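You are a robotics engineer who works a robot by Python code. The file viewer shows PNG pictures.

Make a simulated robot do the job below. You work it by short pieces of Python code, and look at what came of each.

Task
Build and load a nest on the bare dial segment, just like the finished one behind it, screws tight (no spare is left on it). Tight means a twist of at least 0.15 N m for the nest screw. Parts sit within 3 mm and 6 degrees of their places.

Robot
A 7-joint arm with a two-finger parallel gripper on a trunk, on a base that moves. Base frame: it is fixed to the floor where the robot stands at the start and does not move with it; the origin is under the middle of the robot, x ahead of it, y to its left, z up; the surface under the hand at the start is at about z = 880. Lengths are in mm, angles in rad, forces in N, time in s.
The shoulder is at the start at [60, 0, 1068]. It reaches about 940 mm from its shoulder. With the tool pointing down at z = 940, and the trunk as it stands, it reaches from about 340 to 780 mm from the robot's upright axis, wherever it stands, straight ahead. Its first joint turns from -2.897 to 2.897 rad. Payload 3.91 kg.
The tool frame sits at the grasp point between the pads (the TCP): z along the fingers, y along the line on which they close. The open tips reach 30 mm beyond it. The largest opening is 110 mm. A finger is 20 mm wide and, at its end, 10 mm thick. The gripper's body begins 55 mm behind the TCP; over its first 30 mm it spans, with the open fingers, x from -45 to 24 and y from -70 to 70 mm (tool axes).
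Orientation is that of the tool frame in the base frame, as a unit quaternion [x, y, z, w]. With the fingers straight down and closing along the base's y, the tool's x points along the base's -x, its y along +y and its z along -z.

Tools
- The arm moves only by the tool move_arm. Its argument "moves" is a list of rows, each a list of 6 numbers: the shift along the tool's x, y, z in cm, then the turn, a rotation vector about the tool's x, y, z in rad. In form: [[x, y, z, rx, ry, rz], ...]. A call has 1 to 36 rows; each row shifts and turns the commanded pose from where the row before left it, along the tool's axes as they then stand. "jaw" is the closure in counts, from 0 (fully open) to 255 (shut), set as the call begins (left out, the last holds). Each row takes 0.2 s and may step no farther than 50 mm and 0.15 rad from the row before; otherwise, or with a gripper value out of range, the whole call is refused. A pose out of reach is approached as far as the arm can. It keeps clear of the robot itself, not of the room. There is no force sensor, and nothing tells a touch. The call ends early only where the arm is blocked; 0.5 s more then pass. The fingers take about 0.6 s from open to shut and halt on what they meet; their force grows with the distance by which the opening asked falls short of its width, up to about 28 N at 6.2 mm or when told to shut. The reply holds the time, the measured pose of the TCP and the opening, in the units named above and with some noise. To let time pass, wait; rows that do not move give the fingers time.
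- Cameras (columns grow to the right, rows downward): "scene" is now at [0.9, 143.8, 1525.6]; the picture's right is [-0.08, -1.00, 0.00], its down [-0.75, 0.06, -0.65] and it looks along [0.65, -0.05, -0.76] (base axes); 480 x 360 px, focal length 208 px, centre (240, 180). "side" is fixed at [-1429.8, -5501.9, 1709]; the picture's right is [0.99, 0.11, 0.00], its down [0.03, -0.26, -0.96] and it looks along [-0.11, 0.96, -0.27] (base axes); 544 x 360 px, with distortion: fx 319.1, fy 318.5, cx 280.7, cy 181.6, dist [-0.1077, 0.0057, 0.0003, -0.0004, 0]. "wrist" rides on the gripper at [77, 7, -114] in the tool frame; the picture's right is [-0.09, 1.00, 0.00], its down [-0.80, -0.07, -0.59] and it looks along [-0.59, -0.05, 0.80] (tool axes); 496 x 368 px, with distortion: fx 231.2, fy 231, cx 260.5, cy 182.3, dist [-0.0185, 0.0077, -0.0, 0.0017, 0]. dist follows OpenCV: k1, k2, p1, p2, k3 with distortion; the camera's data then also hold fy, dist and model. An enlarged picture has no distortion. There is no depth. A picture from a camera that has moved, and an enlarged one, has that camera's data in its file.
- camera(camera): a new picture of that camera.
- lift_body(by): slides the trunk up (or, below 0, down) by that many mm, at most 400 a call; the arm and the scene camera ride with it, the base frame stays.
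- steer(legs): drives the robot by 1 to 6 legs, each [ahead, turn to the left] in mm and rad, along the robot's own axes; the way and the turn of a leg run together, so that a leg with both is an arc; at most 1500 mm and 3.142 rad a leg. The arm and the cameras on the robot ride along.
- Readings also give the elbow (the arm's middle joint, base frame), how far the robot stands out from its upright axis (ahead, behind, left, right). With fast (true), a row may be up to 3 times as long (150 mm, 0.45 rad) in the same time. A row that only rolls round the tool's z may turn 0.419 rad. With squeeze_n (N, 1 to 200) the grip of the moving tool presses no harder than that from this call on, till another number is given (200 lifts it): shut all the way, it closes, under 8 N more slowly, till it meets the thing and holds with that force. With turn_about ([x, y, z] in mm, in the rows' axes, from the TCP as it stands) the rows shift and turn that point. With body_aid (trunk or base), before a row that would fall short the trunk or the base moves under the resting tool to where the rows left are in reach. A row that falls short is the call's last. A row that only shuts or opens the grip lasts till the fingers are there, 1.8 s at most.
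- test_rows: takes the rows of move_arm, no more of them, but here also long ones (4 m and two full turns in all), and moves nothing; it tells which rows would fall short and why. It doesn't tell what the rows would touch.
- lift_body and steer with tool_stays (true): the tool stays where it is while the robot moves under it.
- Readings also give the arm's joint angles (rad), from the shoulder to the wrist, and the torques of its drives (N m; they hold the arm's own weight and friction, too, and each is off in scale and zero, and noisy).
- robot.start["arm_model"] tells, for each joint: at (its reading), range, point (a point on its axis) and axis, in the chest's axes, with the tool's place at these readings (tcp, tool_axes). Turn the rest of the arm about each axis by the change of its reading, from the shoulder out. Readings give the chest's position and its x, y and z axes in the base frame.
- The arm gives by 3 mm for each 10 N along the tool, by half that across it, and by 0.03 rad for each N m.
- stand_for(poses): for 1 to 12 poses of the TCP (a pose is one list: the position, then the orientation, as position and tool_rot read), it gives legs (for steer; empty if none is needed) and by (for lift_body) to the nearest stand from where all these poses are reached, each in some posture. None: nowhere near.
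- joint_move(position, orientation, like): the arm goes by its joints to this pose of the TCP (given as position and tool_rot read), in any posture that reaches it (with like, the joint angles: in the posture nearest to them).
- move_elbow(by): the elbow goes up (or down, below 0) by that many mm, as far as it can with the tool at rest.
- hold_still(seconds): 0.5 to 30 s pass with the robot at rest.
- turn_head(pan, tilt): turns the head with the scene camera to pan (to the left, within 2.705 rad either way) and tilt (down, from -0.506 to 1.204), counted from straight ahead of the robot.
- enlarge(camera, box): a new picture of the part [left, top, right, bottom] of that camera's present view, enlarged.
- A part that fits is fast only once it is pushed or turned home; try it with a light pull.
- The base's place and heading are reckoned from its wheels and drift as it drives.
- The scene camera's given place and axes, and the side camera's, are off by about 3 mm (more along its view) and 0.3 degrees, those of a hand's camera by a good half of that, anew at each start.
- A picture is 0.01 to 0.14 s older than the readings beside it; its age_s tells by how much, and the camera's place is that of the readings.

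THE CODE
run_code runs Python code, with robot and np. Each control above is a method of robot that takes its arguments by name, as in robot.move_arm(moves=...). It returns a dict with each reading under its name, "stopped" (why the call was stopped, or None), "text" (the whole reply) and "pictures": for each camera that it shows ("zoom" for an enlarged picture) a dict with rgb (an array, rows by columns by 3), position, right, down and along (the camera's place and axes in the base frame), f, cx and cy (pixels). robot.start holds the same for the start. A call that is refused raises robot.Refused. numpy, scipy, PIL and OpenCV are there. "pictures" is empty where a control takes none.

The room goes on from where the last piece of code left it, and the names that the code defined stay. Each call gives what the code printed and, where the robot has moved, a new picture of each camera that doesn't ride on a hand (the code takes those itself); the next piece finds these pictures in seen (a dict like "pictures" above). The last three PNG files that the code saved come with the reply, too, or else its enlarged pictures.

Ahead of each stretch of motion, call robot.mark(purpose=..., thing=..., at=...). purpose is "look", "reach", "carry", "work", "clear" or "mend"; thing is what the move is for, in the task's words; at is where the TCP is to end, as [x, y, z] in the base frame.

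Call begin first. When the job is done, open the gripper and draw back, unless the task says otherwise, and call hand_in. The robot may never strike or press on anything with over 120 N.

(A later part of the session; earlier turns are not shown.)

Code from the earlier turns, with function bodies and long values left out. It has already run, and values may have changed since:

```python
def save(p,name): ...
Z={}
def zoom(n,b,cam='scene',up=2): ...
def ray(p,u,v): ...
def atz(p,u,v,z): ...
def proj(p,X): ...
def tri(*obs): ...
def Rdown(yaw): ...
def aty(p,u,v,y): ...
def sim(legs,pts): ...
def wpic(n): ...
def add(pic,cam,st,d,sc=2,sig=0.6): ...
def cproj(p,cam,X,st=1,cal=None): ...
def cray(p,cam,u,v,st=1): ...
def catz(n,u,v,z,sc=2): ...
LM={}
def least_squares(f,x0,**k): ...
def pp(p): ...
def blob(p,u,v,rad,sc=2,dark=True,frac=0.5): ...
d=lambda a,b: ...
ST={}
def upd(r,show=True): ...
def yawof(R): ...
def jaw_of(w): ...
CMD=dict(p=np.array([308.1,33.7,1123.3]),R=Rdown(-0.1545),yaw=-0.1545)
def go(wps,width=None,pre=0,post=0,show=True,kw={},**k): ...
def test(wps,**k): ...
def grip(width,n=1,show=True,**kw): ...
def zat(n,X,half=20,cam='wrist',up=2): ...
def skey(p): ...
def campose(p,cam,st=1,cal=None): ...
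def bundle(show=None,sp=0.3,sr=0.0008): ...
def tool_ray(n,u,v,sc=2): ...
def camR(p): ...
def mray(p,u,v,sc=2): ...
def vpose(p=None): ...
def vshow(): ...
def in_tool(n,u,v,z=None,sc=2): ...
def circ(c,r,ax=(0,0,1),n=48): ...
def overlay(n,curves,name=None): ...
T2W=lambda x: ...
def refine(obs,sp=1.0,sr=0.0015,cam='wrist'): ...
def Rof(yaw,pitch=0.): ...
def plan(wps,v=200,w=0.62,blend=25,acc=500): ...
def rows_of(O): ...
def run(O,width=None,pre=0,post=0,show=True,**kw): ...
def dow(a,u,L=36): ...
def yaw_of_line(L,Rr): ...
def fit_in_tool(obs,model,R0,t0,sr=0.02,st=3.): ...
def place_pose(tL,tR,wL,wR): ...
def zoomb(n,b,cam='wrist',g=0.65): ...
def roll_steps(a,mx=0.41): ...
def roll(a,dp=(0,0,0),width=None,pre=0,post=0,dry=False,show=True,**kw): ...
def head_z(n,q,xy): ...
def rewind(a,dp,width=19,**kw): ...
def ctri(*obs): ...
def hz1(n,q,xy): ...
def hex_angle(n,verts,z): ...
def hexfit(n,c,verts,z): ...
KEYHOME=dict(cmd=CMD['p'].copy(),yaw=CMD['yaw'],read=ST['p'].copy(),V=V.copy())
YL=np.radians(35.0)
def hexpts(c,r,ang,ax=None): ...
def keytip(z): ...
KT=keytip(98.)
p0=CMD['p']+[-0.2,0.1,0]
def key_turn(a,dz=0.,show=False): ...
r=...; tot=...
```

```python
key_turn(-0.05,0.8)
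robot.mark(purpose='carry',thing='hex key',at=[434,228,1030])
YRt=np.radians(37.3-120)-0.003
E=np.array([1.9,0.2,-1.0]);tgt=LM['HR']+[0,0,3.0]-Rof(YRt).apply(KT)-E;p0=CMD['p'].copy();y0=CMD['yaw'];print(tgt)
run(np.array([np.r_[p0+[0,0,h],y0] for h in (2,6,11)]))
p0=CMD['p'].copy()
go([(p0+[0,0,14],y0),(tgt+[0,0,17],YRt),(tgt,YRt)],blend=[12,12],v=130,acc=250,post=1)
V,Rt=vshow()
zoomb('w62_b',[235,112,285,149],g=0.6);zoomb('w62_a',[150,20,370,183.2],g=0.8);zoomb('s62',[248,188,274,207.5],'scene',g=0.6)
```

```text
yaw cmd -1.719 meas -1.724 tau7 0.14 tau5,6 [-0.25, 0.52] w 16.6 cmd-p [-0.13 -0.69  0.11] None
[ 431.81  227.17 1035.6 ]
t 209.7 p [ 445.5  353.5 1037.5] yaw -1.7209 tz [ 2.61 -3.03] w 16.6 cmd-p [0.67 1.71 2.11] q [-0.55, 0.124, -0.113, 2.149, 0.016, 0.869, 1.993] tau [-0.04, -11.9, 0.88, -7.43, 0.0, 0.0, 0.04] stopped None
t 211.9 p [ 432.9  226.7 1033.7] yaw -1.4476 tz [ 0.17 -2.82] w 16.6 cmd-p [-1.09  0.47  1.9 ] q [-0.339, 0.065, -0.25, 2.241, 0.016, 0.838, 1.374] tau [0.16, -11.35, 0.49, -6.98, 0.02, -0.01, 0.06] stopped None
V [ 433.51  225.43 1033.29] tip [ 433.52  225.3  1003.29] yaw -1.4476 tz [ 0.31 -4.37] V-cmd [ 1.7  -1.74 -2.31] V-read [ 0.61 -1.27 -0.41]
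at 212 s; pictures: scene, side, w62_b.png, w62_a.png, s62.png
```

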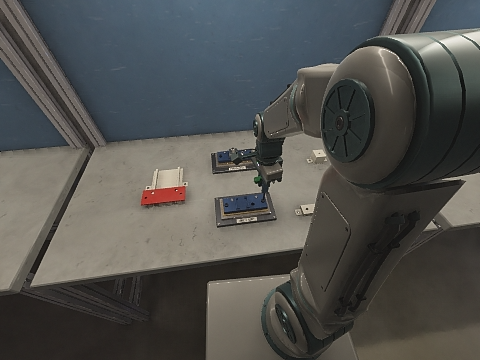

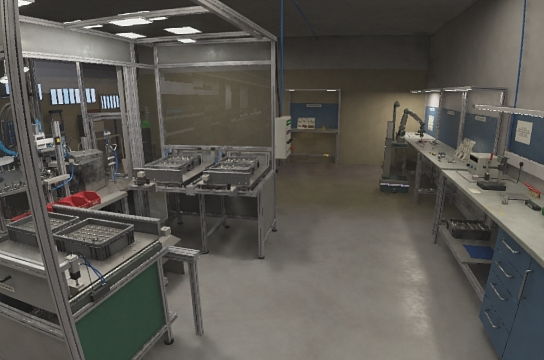

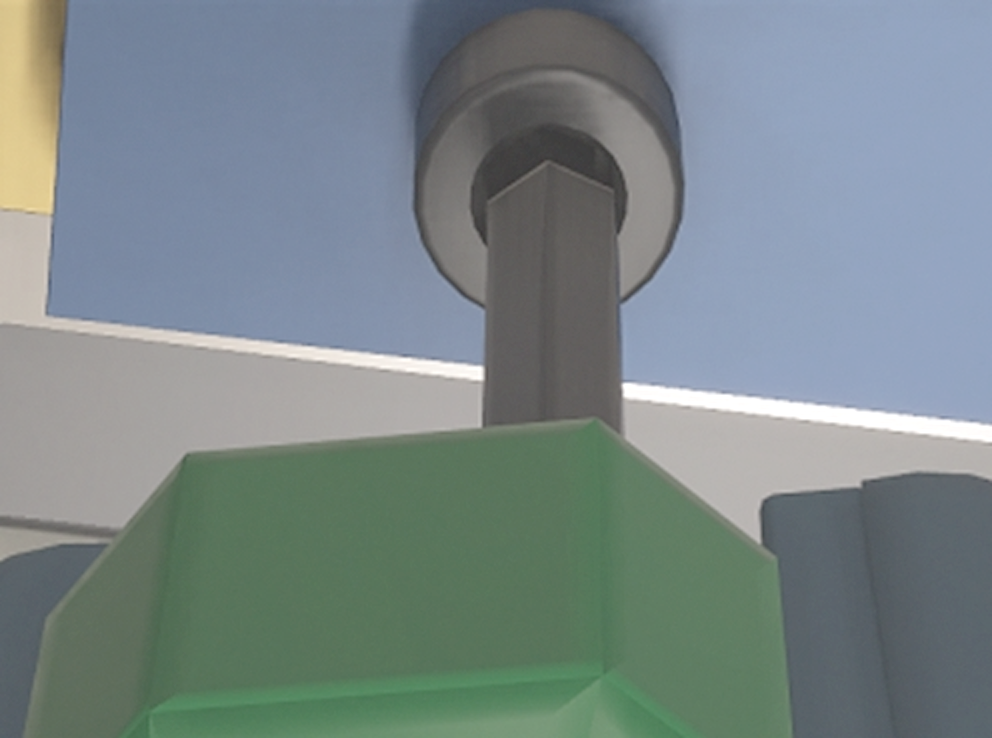

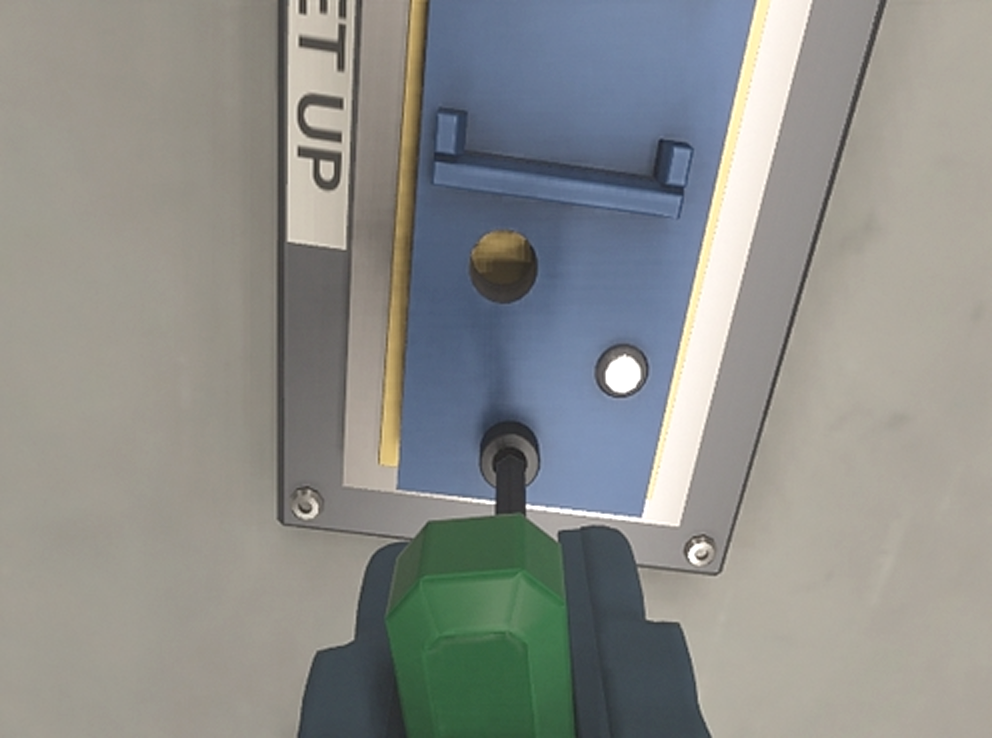

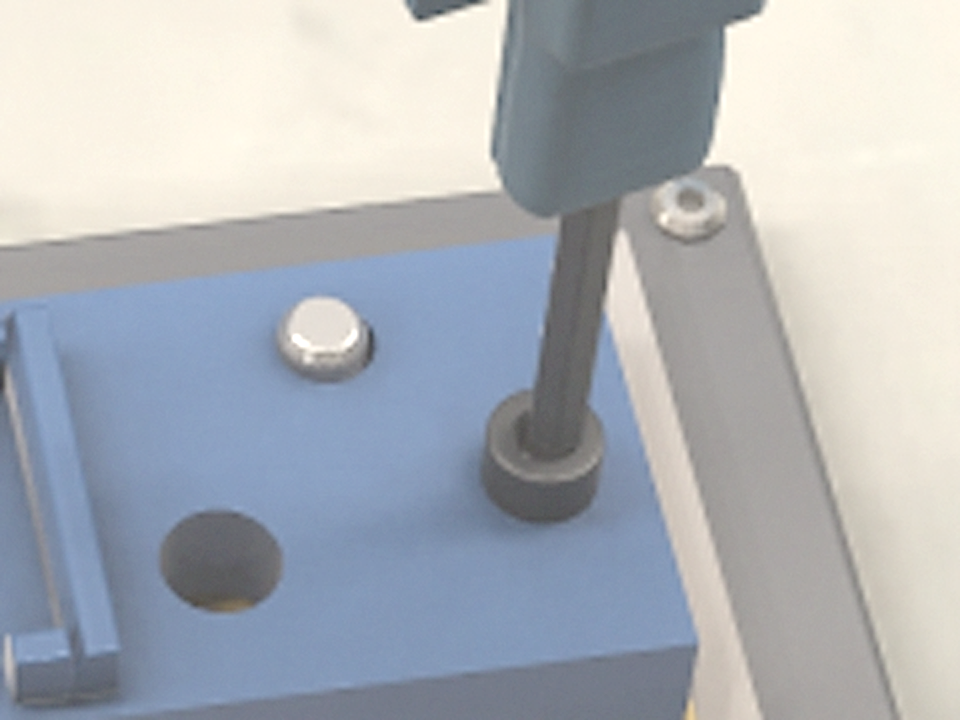

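```python
def keytip2(n,a,l,r,z):
    a=in_tool(n,*a,z);l=in_tool(n,*l,z);r=in_tool(n,*r,z);return np.array([((a[0]-3.4)+(l[0]+r[0])/2-1.7)/2,(l[1]+r[1])/2,z])
KT=keytip2('w62_b',(548,160),(489,202),(613,190),98.);print(KT)
dv=Rt.apply([0.9,-0.1,0]);dv[2]=0
p0=CMD['p'].copy()
run(np.array([np.r_[p0+dv+[0,0,-0.3],YRt],np.r_[p0+dv+[0,0,-1.0],YRt]]),post=1)
zoomb('w63_b',[235,112,285,149],g=0.6);zoomb('s63',[248,188,274,207.5],'scene',g=0.6)
```

```text
[-7.83  1.17 98.  ]
t 212.6 p [ 431.8  228.2 1033.5] yaw -1.4476 tz [ 0.17 -2.82] w 16.6 cmd-p [-0.2  -0.15  1.1 ] q [-0.34, 0.065, -0.248, 2.241, 0.016, 0.836, 1.377] tau [0.65, -10.44, 0.9, -7.24, 0.13, 0.01, -0.02] stopped None
at 213 s; pictures: scene, side, w63_b.png, s63.png
```

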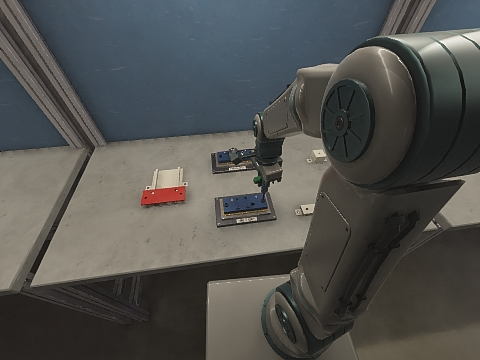

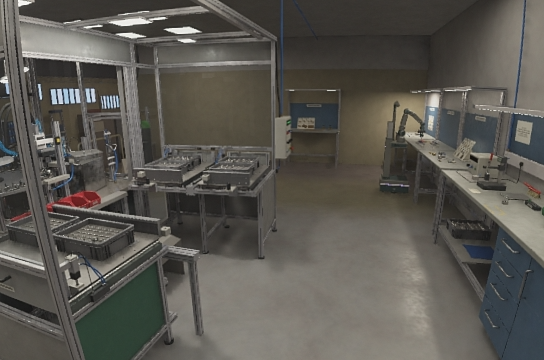

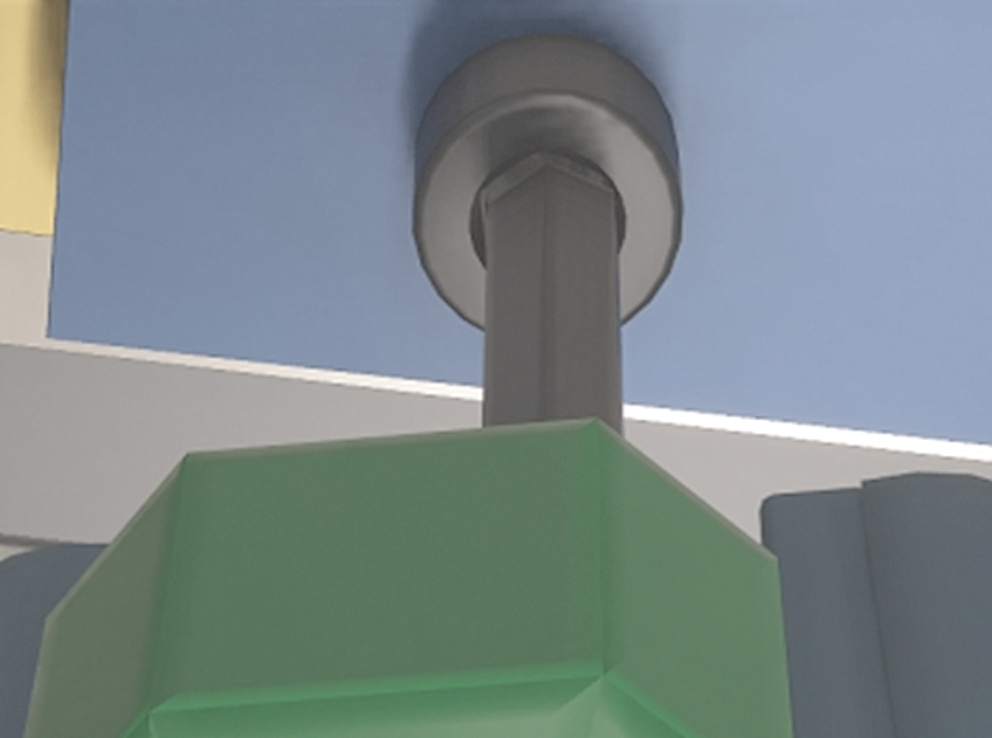

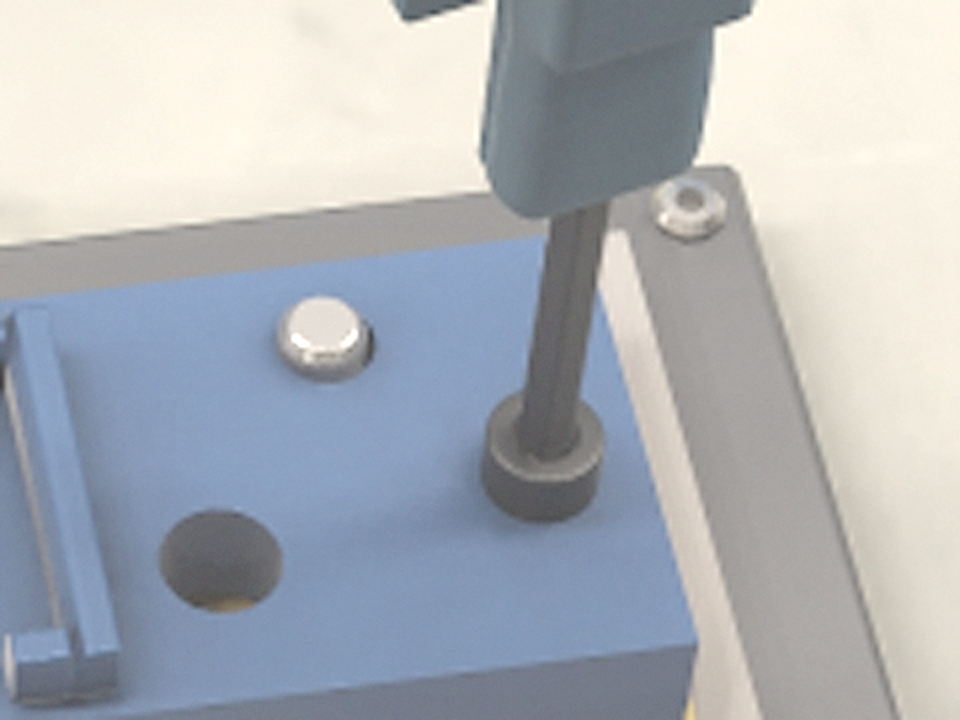

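```python
print(CMD, YRt)
zoomb('kr_chk',[235,112,285,149])
```

```text
{'p': array([ 431.6 ,  228.05, 1034.6 ]), 'R': Rotation.from_matrix(array([[-0.12,  0.99,  0.  ],
                            [ 0.99,  0.12,  0.  ],
                            [ 0.  ,  0.  , -1.  ]])), 'yaw': -1.4463872913993105, 'pitch': 0.0} -1.4463872913993105
at 213 s; pictures: kr_chk.png
```

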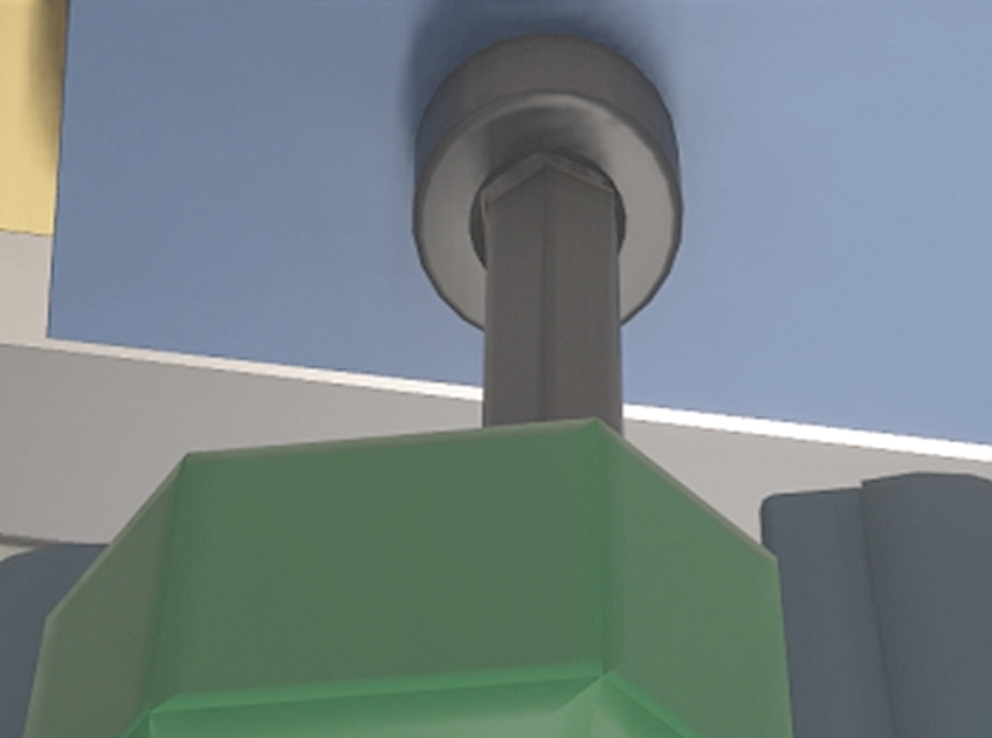

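```python
p0=CMD['p'].copy()
robot.mark(purpose='work',thing='right nest screw, with the hex key',at=[float(x) for x in p0+[0,0,-6]])
r=run(np.array([np.r_[p0+[0,0,-h],YRt] for h in (0.8,2,3.5,5,6)]),post=1)
print(r['joint torques'], CMD['p']-ST['p'])
zoomb('kr_in',[235,112,285,149])
```

```text
t 214.0 p [ 430.8  228.2 1029.5] yaw -1.4476 tz [ 1.5  -1.32] w 16.6 cmd-p [ 0.8  -0.15 -0.9 ] q [-0.339, 0.072, -0.248, 2.25, 0.021, 0.82, 1.37] tau [0.48, -9.94, 0.28, -5.93, 0.37, -0.12, 0.01] stopped None
[0.48, -9.94, 0.28, -5.93, 0.37, -0.12, 0.01] [ 0.8  -0.15 -0.9 ]
at 214 s; pictures: scene, side, kr_in.png
```

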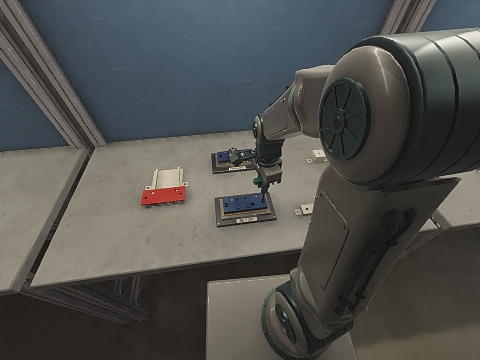

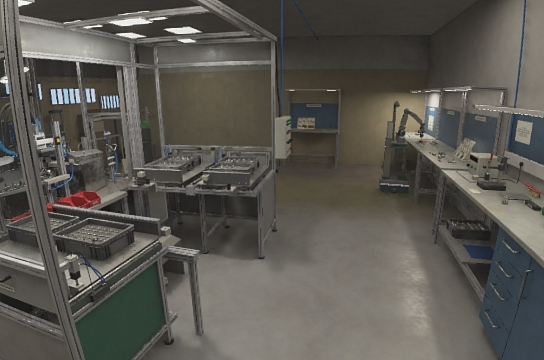

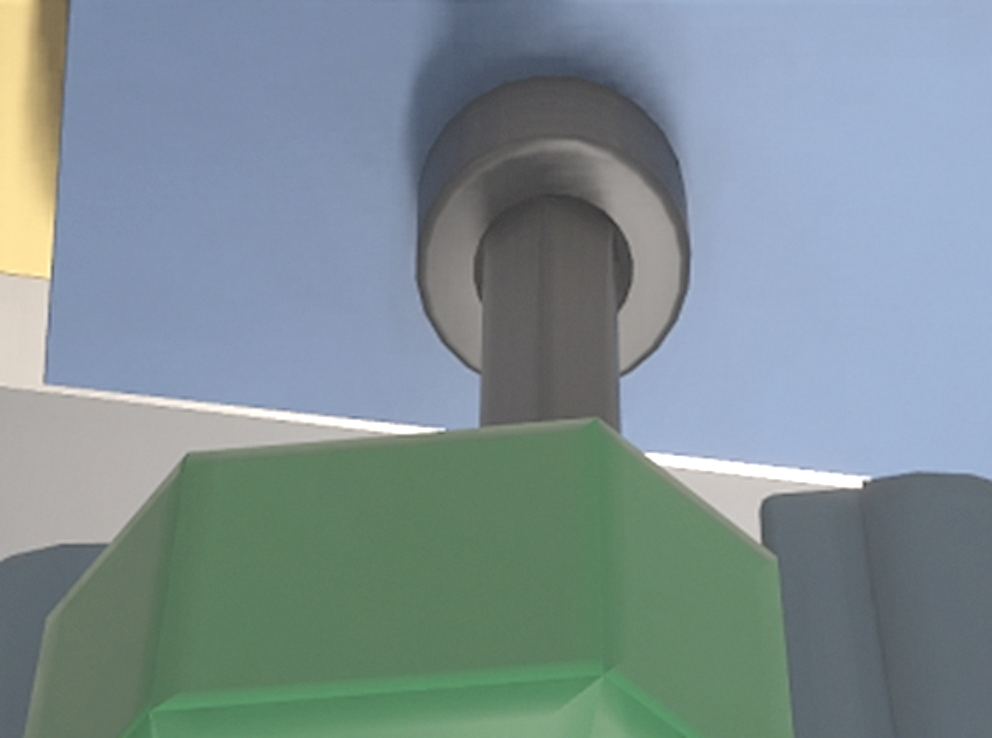

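```python
r=key_turn(0.98,-0.8)
zoomb('kr_t1',[235,112,285,149])
```

```text
yaw cmd -2.426 meas -2.410 tau7 0.49 tau5,6 [0.9, 0.38] w 16.6 cmd-p [-0.43  1.35 -1.1 ] None
at 216 s; pictures: scene, side, kr_t1.png
```

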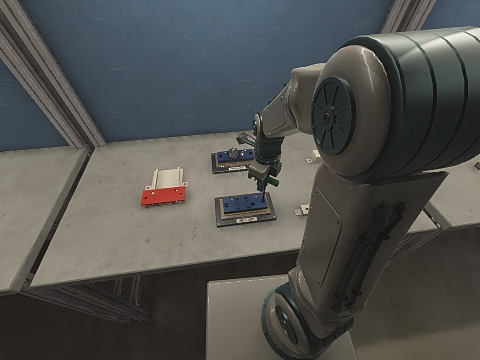

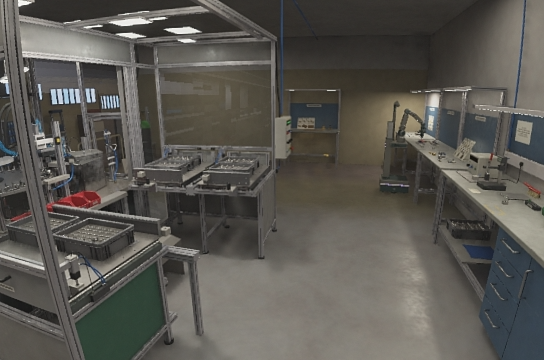

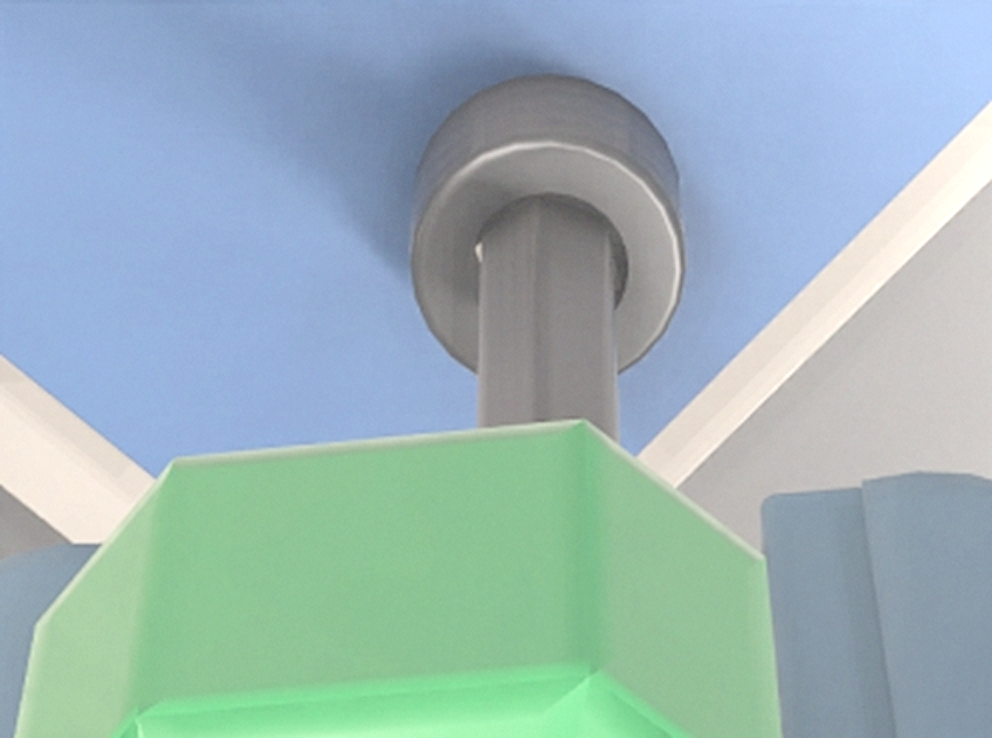

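```python
print([robot.camera(camera='wrist')['joint torques'][6] for _ in range(4)])
print(KEYHOME, KT)
robot.mark(purpose='carry',thing='hex key back to its holder',at=[617.8,-87.7,985.0])
r=key_turn(-0.05,0.8)
p0=CMD['p'].copy();y0=CMD['yaw']
r=run(np.array([np.r_[p0+[0,0,h],y0] for h in (2,6,11)]))
zoomb('kr_out',[235,112,285,149])
```

```text
Traceback (most recent call last):
  File "code102", line 1, in <module>
    print([robot.camera(camera='wrist')['joint torques'][6] for _ in range(4)])
           ~~~~~~~~~~~~~~~~~~~~~~~~~~~~^^^^^^^^^^^^^^^^^
KeyError: 'joint torques'
at 216 s; pictures: none, as the robot has not moved
```

```python
print(KEYHOME, KT)
robot.mark(purpose='carry',thing='hex key back to its holder',at=[617.8,-87.7,985.0])
r=key_turn(-0.05,0.8)
p0=CMD['p'].copy();y0=CMD['yaw']
r=run(np.array([np.r_[p0+[0,0,h],y0] for h in (2,6,11)]))
zoomb('kr_out',[235,112,285,149])
```

```text
{'cmd': array([617.75, -87.69, 985.  ]), 'yaw': -1.6706963267948964, 'read': array([617.7, -87.2, 984.2]), 'V': array([619.08, -87.48, 983.73])} [-7.83  1.17 98.  ]
yaw cmd -2.376 meas -2.379 tau7 -0.01 tau5,6 [0.45, 0.2] w 16.6 cmd-p [-0.04  0.4  -0.1 ] None
t 217.5 p [ 438.8  227.1 1039.1] yaw -2.3791 tz [-1.11 -2.6 ] w 16.6 cmd-p [-0.24 -0.4   0.5 ] q [-0.384, 0.075, -0.297, 2.213, 0.026, 0.857, 2.293] tau [0.78, -11.34, 0.56, -7.69, 0.19, 0.12, 0.01] stopped None
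at 217 s; pictures: scene, side, kr_out.png
```

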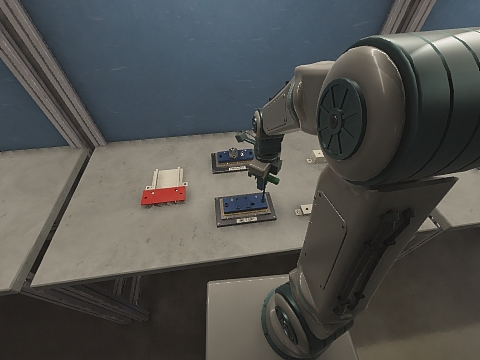

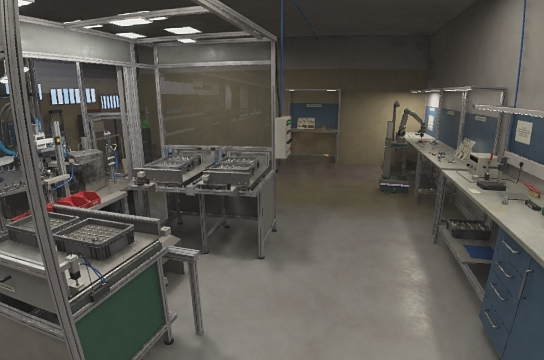

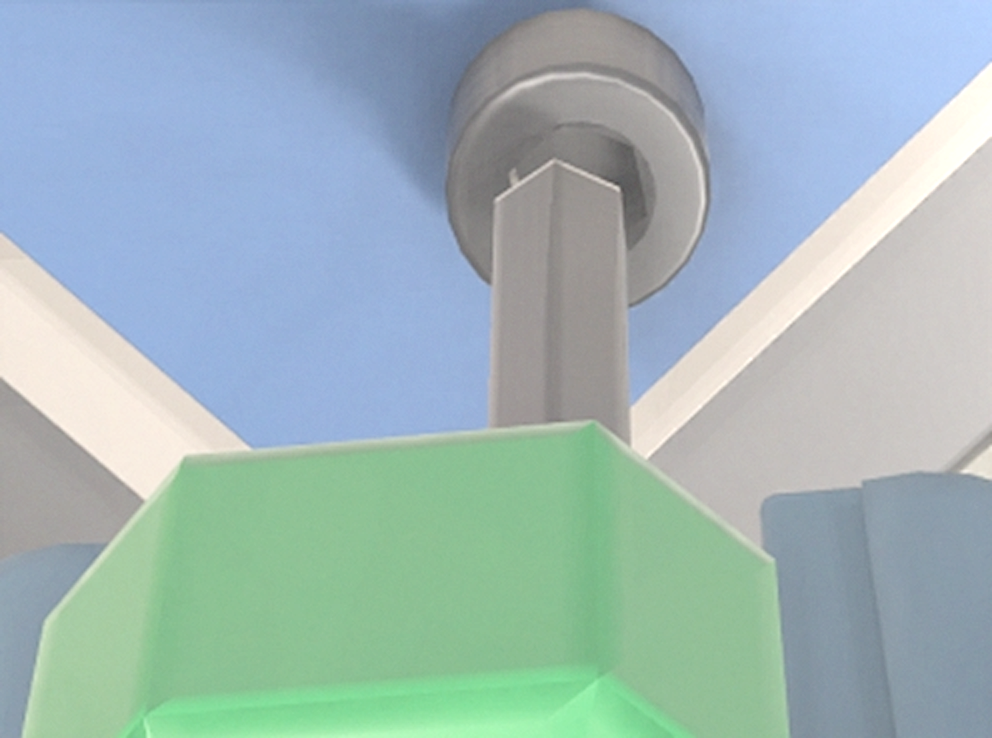

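```python
yk=KEYHOME['yaw']
c=np.array([619.6,-96.8,923.5+5])-Rof(yk).apply(KT)-(KEYHOME['V']-KEYHOME['cmd'])
print(c)
p0=CMD['p'].copy();y0=CMD['yaw']
wps=[(p0+[0,-3,25],y0),(np.r_[c[:2],1066],yk),(c,yk)]
print(test(wps))
r=go(wps,post=1)
zoomb('kh0',[235,112,285,149]);wpic('kh0w');V,Rt=vshow()
```

```text
[ 617.88  -89.1  1027.77]
every row is in reach
None
t 220.5 p [ 616.8  -88.6 1026.8] yaw -1.6670 tz [0.27 5.65] w 16.6 cmd-p [ 1.08 -0.5   0.97] q [0.225, 0.78, -0.342, 1.166, 0.255, 1.239, 0.953] tau [0.63, -24.97, -1.1, -8.49, 0.05, 0.1, -0.01] stopped None
V [ 618.97  -88.19 1027.11] tip [618.93 -88.05 997.11] yaw -1.6667 tz [-1.22  4.74] V-cmd [ 1.08  0.91 -0.66] V-read [2.17 0.41 0.31]
at 221 s; pictures: scene, side, kh0.png, kh0w.png
```

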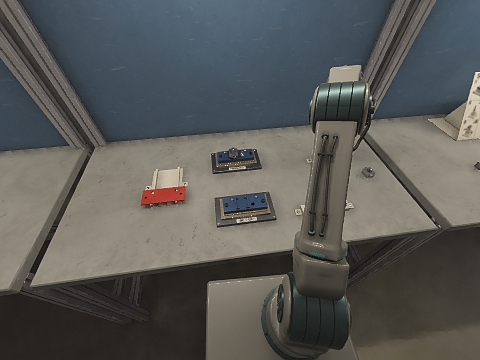

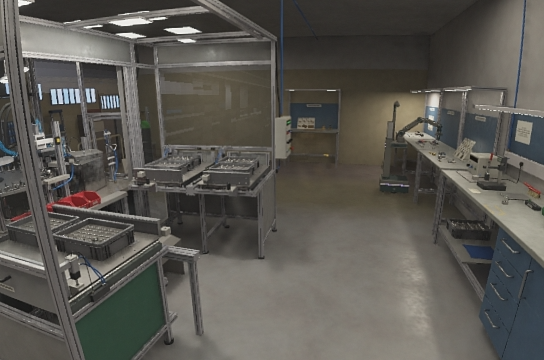

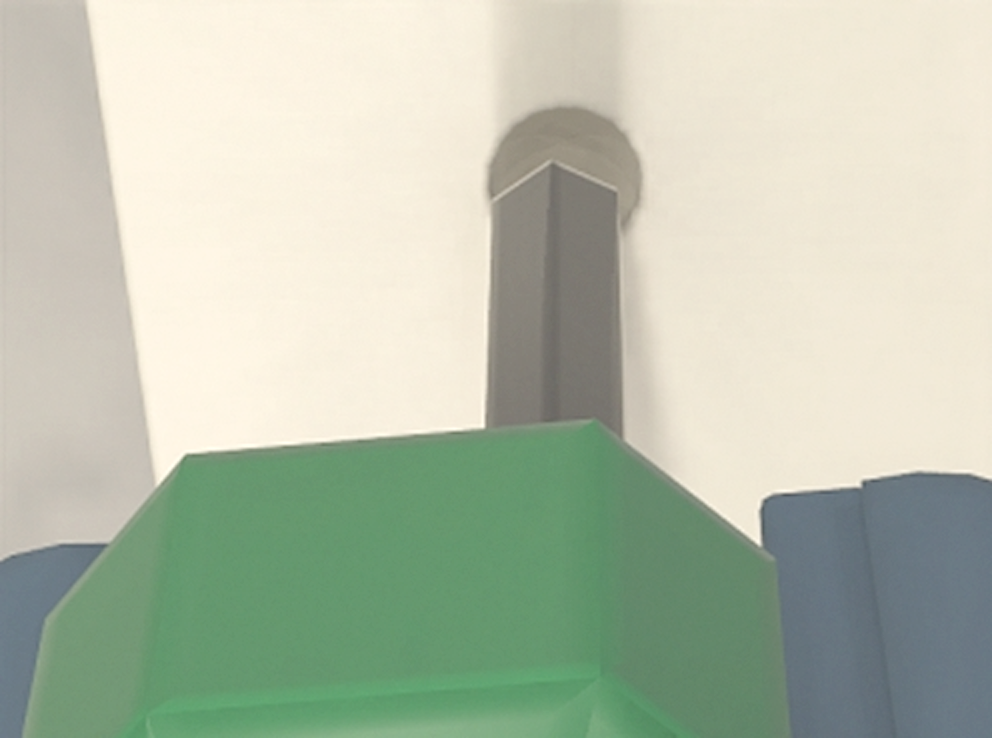

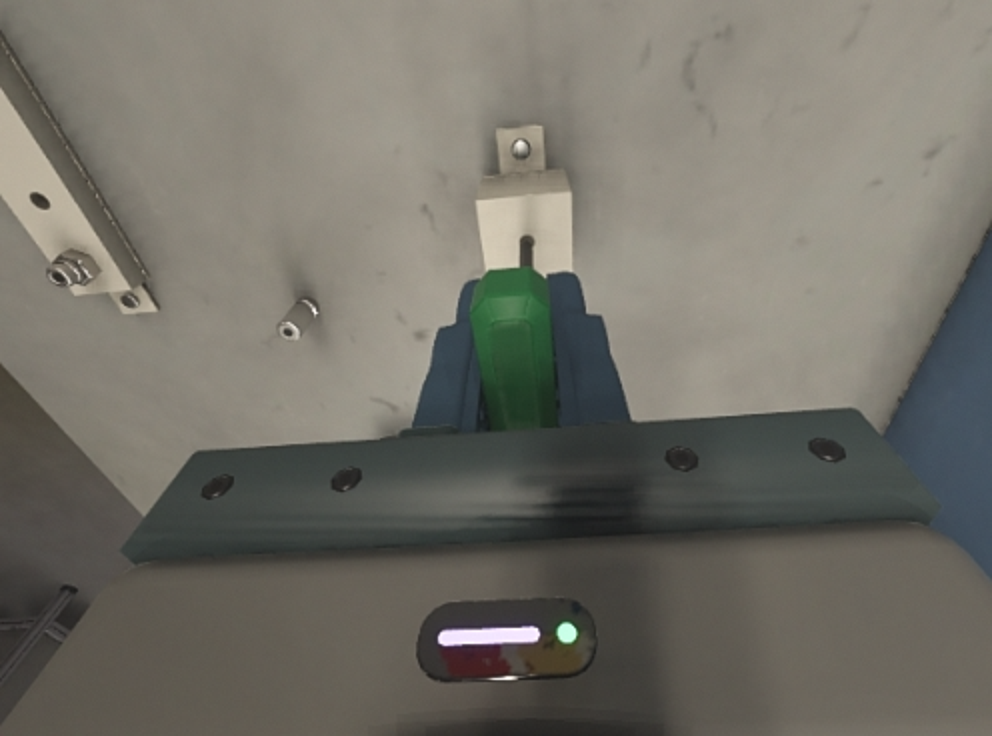

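```python
h=catz('kh0',565,177,923.5);print('hole',h)
print(keytip2('kh0',(553,161),(492,201),(617,190),98))
print('tip',T2W(KT))
overlay('kh0',[circ(h,3.7)])
```

```text
hole [619.91 -95.31 923.5 ]
[-7.86  1.34 98.  ]
tip [619.26 -95.63 929.07]
at 221 s; pictures: kh0_o.png
```

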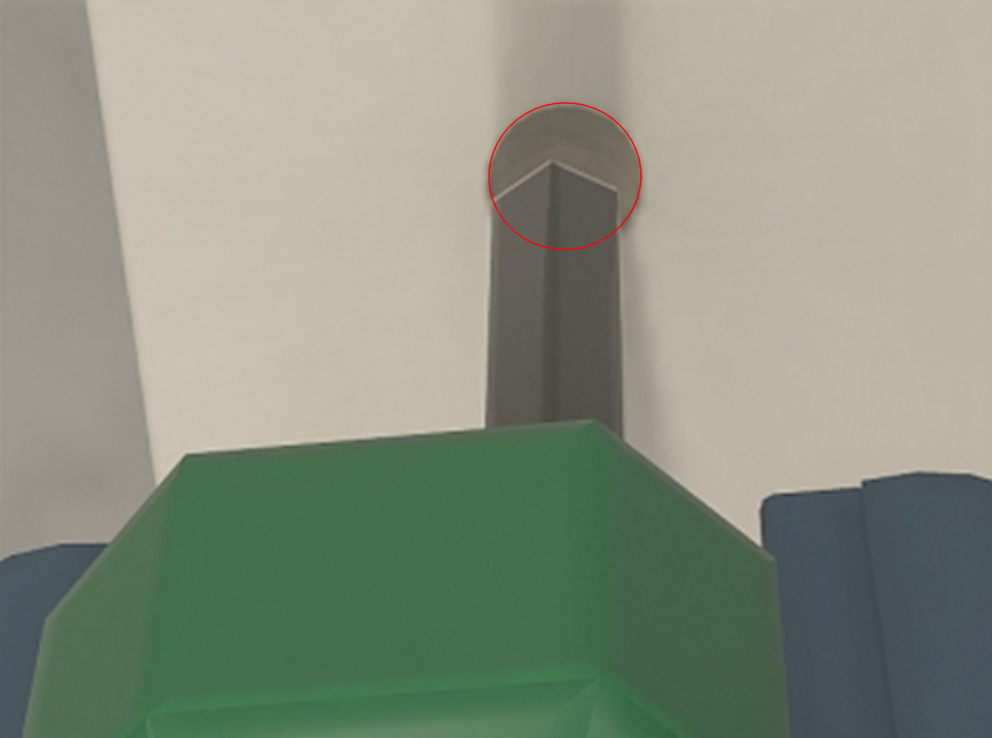

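```python
for k in ('hoFL','hoBL','hoFR','hoBR','hoRiv','fit','ins','rFR','rBR','rivR'):
    print(k,LM[k],cproj(Z['kh0w'],'wrist',LM[k])*2)
zoomb('kh0b',[225,55,305,115]);zoomb('kh0c',[10,110,170,180])
for k in ('hoFL','hoBL','hoFR','hoBR','hoRiv'):
    print(k,cproj(Z['kh0b'],'wrist',LM[k])*2)
for k in ('fit','ins','rFR','rBR','rivR'):
    print(k,cproj(Z['kh0c'],'wrist',LM[k])*2)
```

```text
hoFL [600.03 -73.01 923.53] [475.59 202.93]
hoBL [643.39 -77.14 923.52] [570.79 194.19]
hoFR [ 595.61 -116.28  923.54] [487.54 288.52]
hoBR [ 638.98 -120.79  923.53] [572.61 282.26]
hoRiv [622.82 -62.92 886.03] [520.58 151.96]
fit [370.91 -72.64 915.78] [ 52.99 278.86]
ins [ 473.78 -128.94  911.95] [288.37 333.79]
rFR [351.37 -88.94 897.47] [ 71.05 295.93]
rBR [387.14 -92.49 897.47] [129.79 291.18]
rivR [ 367.66 -102.55  886.58] [124.74 302.76]
hoFL [167.4 574.5]
hoBL [745.23 521.47]
hoFR [ 239.9  1094.03]
hoBR [ 756.27 1056.05]
hoRiv [440.48 265.18]
fit [125.21 338.43]
ins [837.77 504.74]
rFR [179.89 390.12]
rBR [357.7  375.75]
rivR [342.43 410.81]
at 221 s; pictures: kh0b.png, kh0c.png
```

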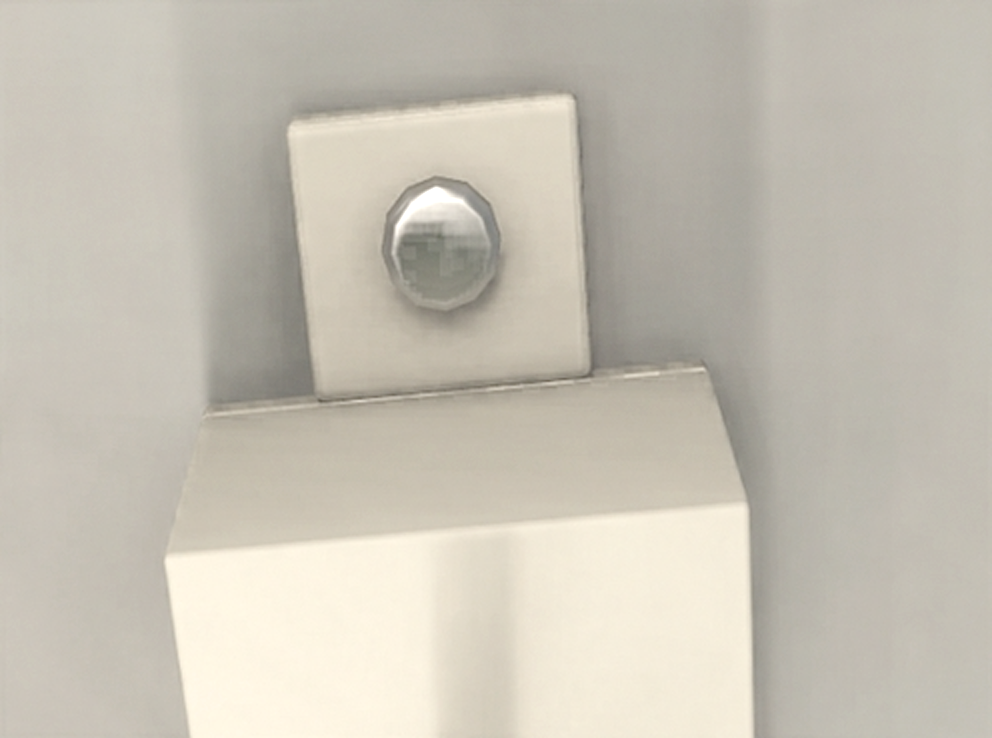

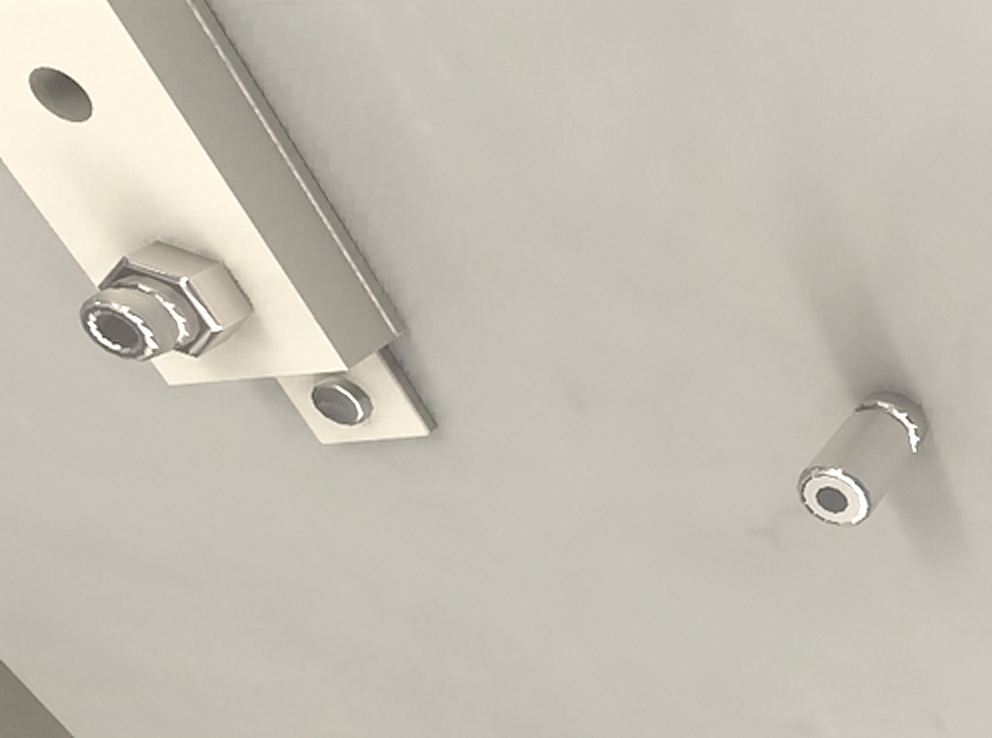

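```python
refine({'kh0b':{'hoFL':(165,558),'hoBL':(748,504),'hoRiv':(440,250)},'kh0c':{'fit':(116,328),'ins':(832,499),'rFR':(170,385),'rBR':(346,370),'rivR':(336,404)}},sp=1.2,sr=0.003)
V,Rt=vshow()
KT=np.array([-7.86,1.3,98.])
h=catz('kh0',565,180,923.5);print('hole',h,'tip',T2W(KT))
```

```text
refine [-0.13  1.05  1.49] [ 1.42  1.26 -1.52] res [ 0.1 -0.2 -0.5  0.5  0.2 -0.5 -0.8  1.2  0.3  0.3  0.1 -0.9  1.7 -0.5
 -0.9  0.3]
V [ 618.71  -89.73 1026.42] tip [618.69 -89.55 996.42] yaw -1.6648 tz [-0.85  6.12] V-cmd [ 0.83 -0.63 -1.35] V-read [ 1.91 -1.13 -0.38]
hole [619.72 -96.59 923.5 ] tip [619.18 -97.08 928.37]
at 221 s; pictures: none, as the robot has not moved
```

```python
p0=CMD['p'].copy()
d=np.array([0.5,0.4,-3.8])
r=run(np.array([np.r_[p0+d*[1,1,0.6],yk],np.r_[p0+d,yk]]),post=1)
zoomb('kh1',[235,112,285,149])
```

```text
t 221.2 p [ 617.6  -89.4 1023. ] yaw -1.6656 tz [-2.56  5.78] w 16.6 cmd-p [0.78 0.7  0.97] q [0.227, 0.785, -0.34, 1.166, 0.257, 1.236, 0.953] tau [1.36, -25.02, -1.13, -7.61, -0.1, -0.11, -0.01] stopped None
at 221 s; pictures: scene, side, kh1.png
```

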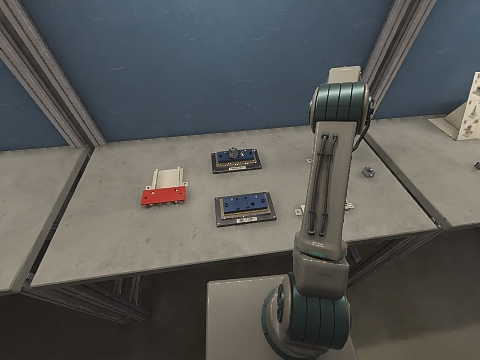

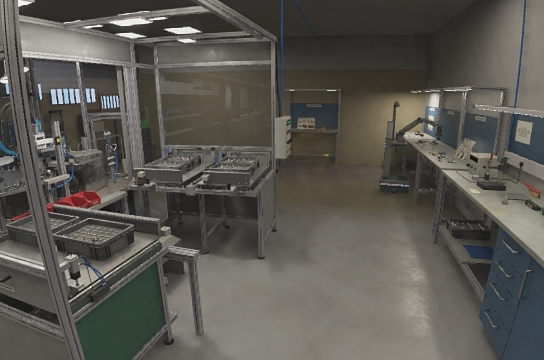

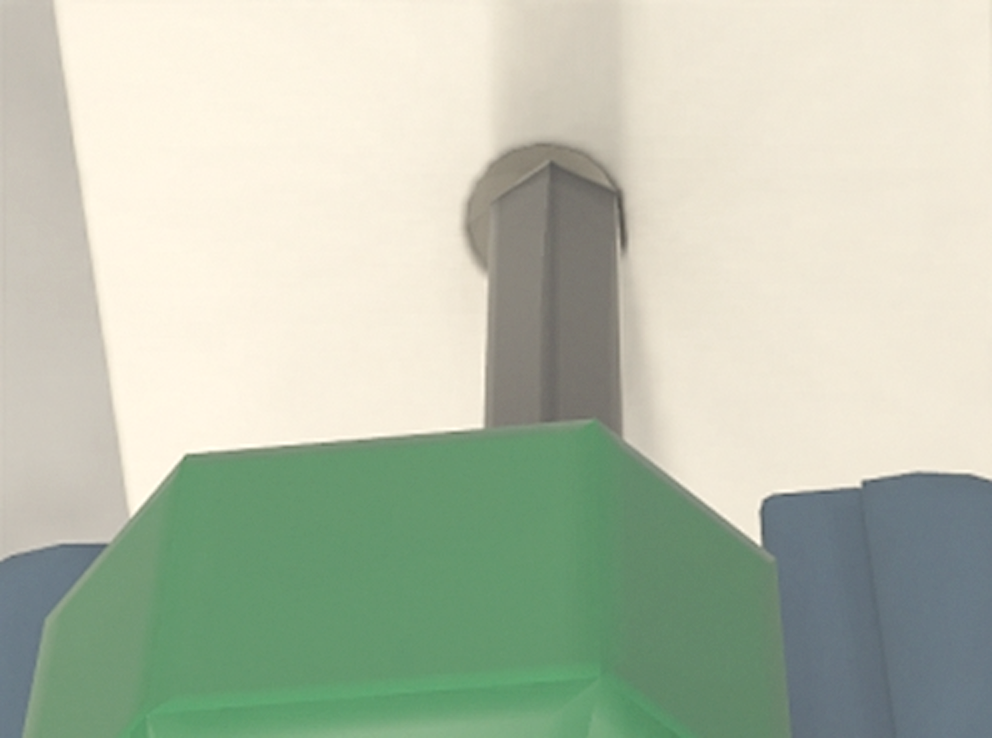

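```python
p0=CMD['p'].copy()
r=run(np.array([np.r_[p0+[-0.3,0.2,-h],yk] for h in (0.5,2,4,6)]))
print(r['joint torques'])
zoomb('kh2',[235,112,285,149])
```

```text
t 222.4 p [ 617.7  -88.3 1016.3] yaw -1.6670 tz [-4.04  4.44] w 16.6 cmd-p [ 0.38 -0.2   1.67] q [0.225, 0.792, -0.339, 1.175, 0.258, 1.22, 0.951] tau [0.33, -25.28, -1.0, -8.09, 0.06, -0.26, 0.0] stopped None
[0.33, -25.28, -1.0, -8.09, 0.06, -0.26, 0.0]
at 222 s; pictures: scene, side, kh2.png
```

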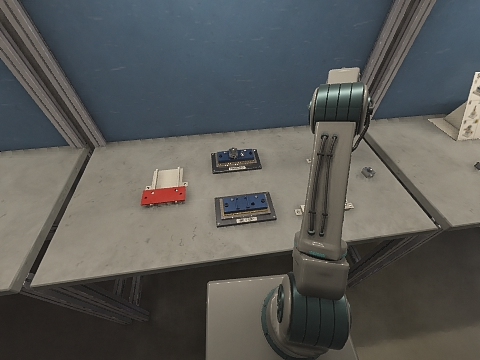

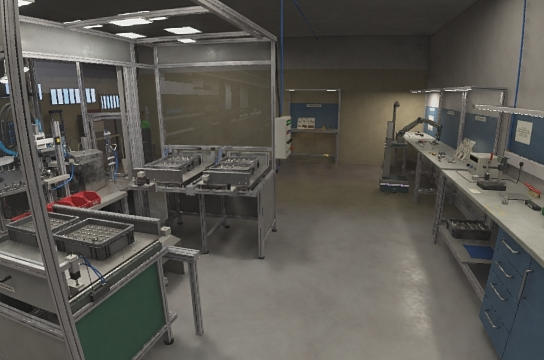

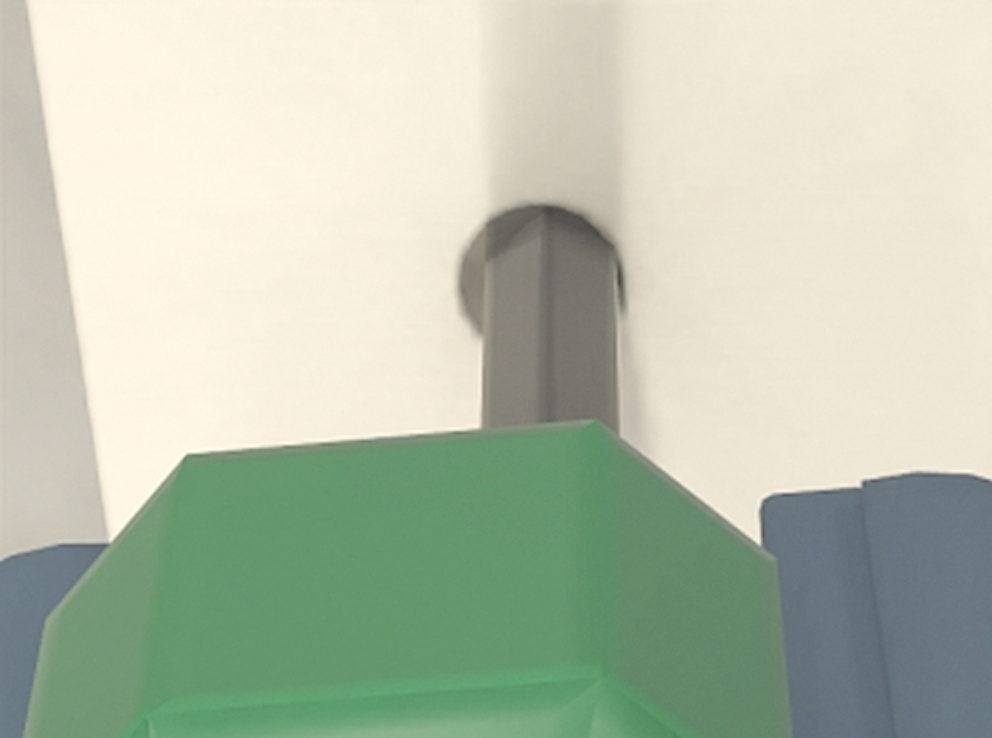

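```python
p0=CMD['p'].copy()
r=go([(np.array([p0[0]-0.5,p0[1]+0.1,985.6]),yk)],v=40)
print(r['joint torques'])
zoomb('kh3',[225,100,305,160])
```

```text
t 223.8 p [618.4 -88.7 982.9] yaw -1.6670 tz [-4.04  4.44] w 16.6 cmd-p [-0.82  0.3   2.7 ] q [0.225, 0.822, -0.332, 1.216, 0.267, 1.15, 0.944] tau [0.98, -24.51, -0.94, -7.87, 0.11, 0.02, 0.0] stopped None
[0.98, -24.51, -0.94, -7.87, 0.11, 0.02, 0.0]
at 224 s; pictures: scene, side, kh3.png
```

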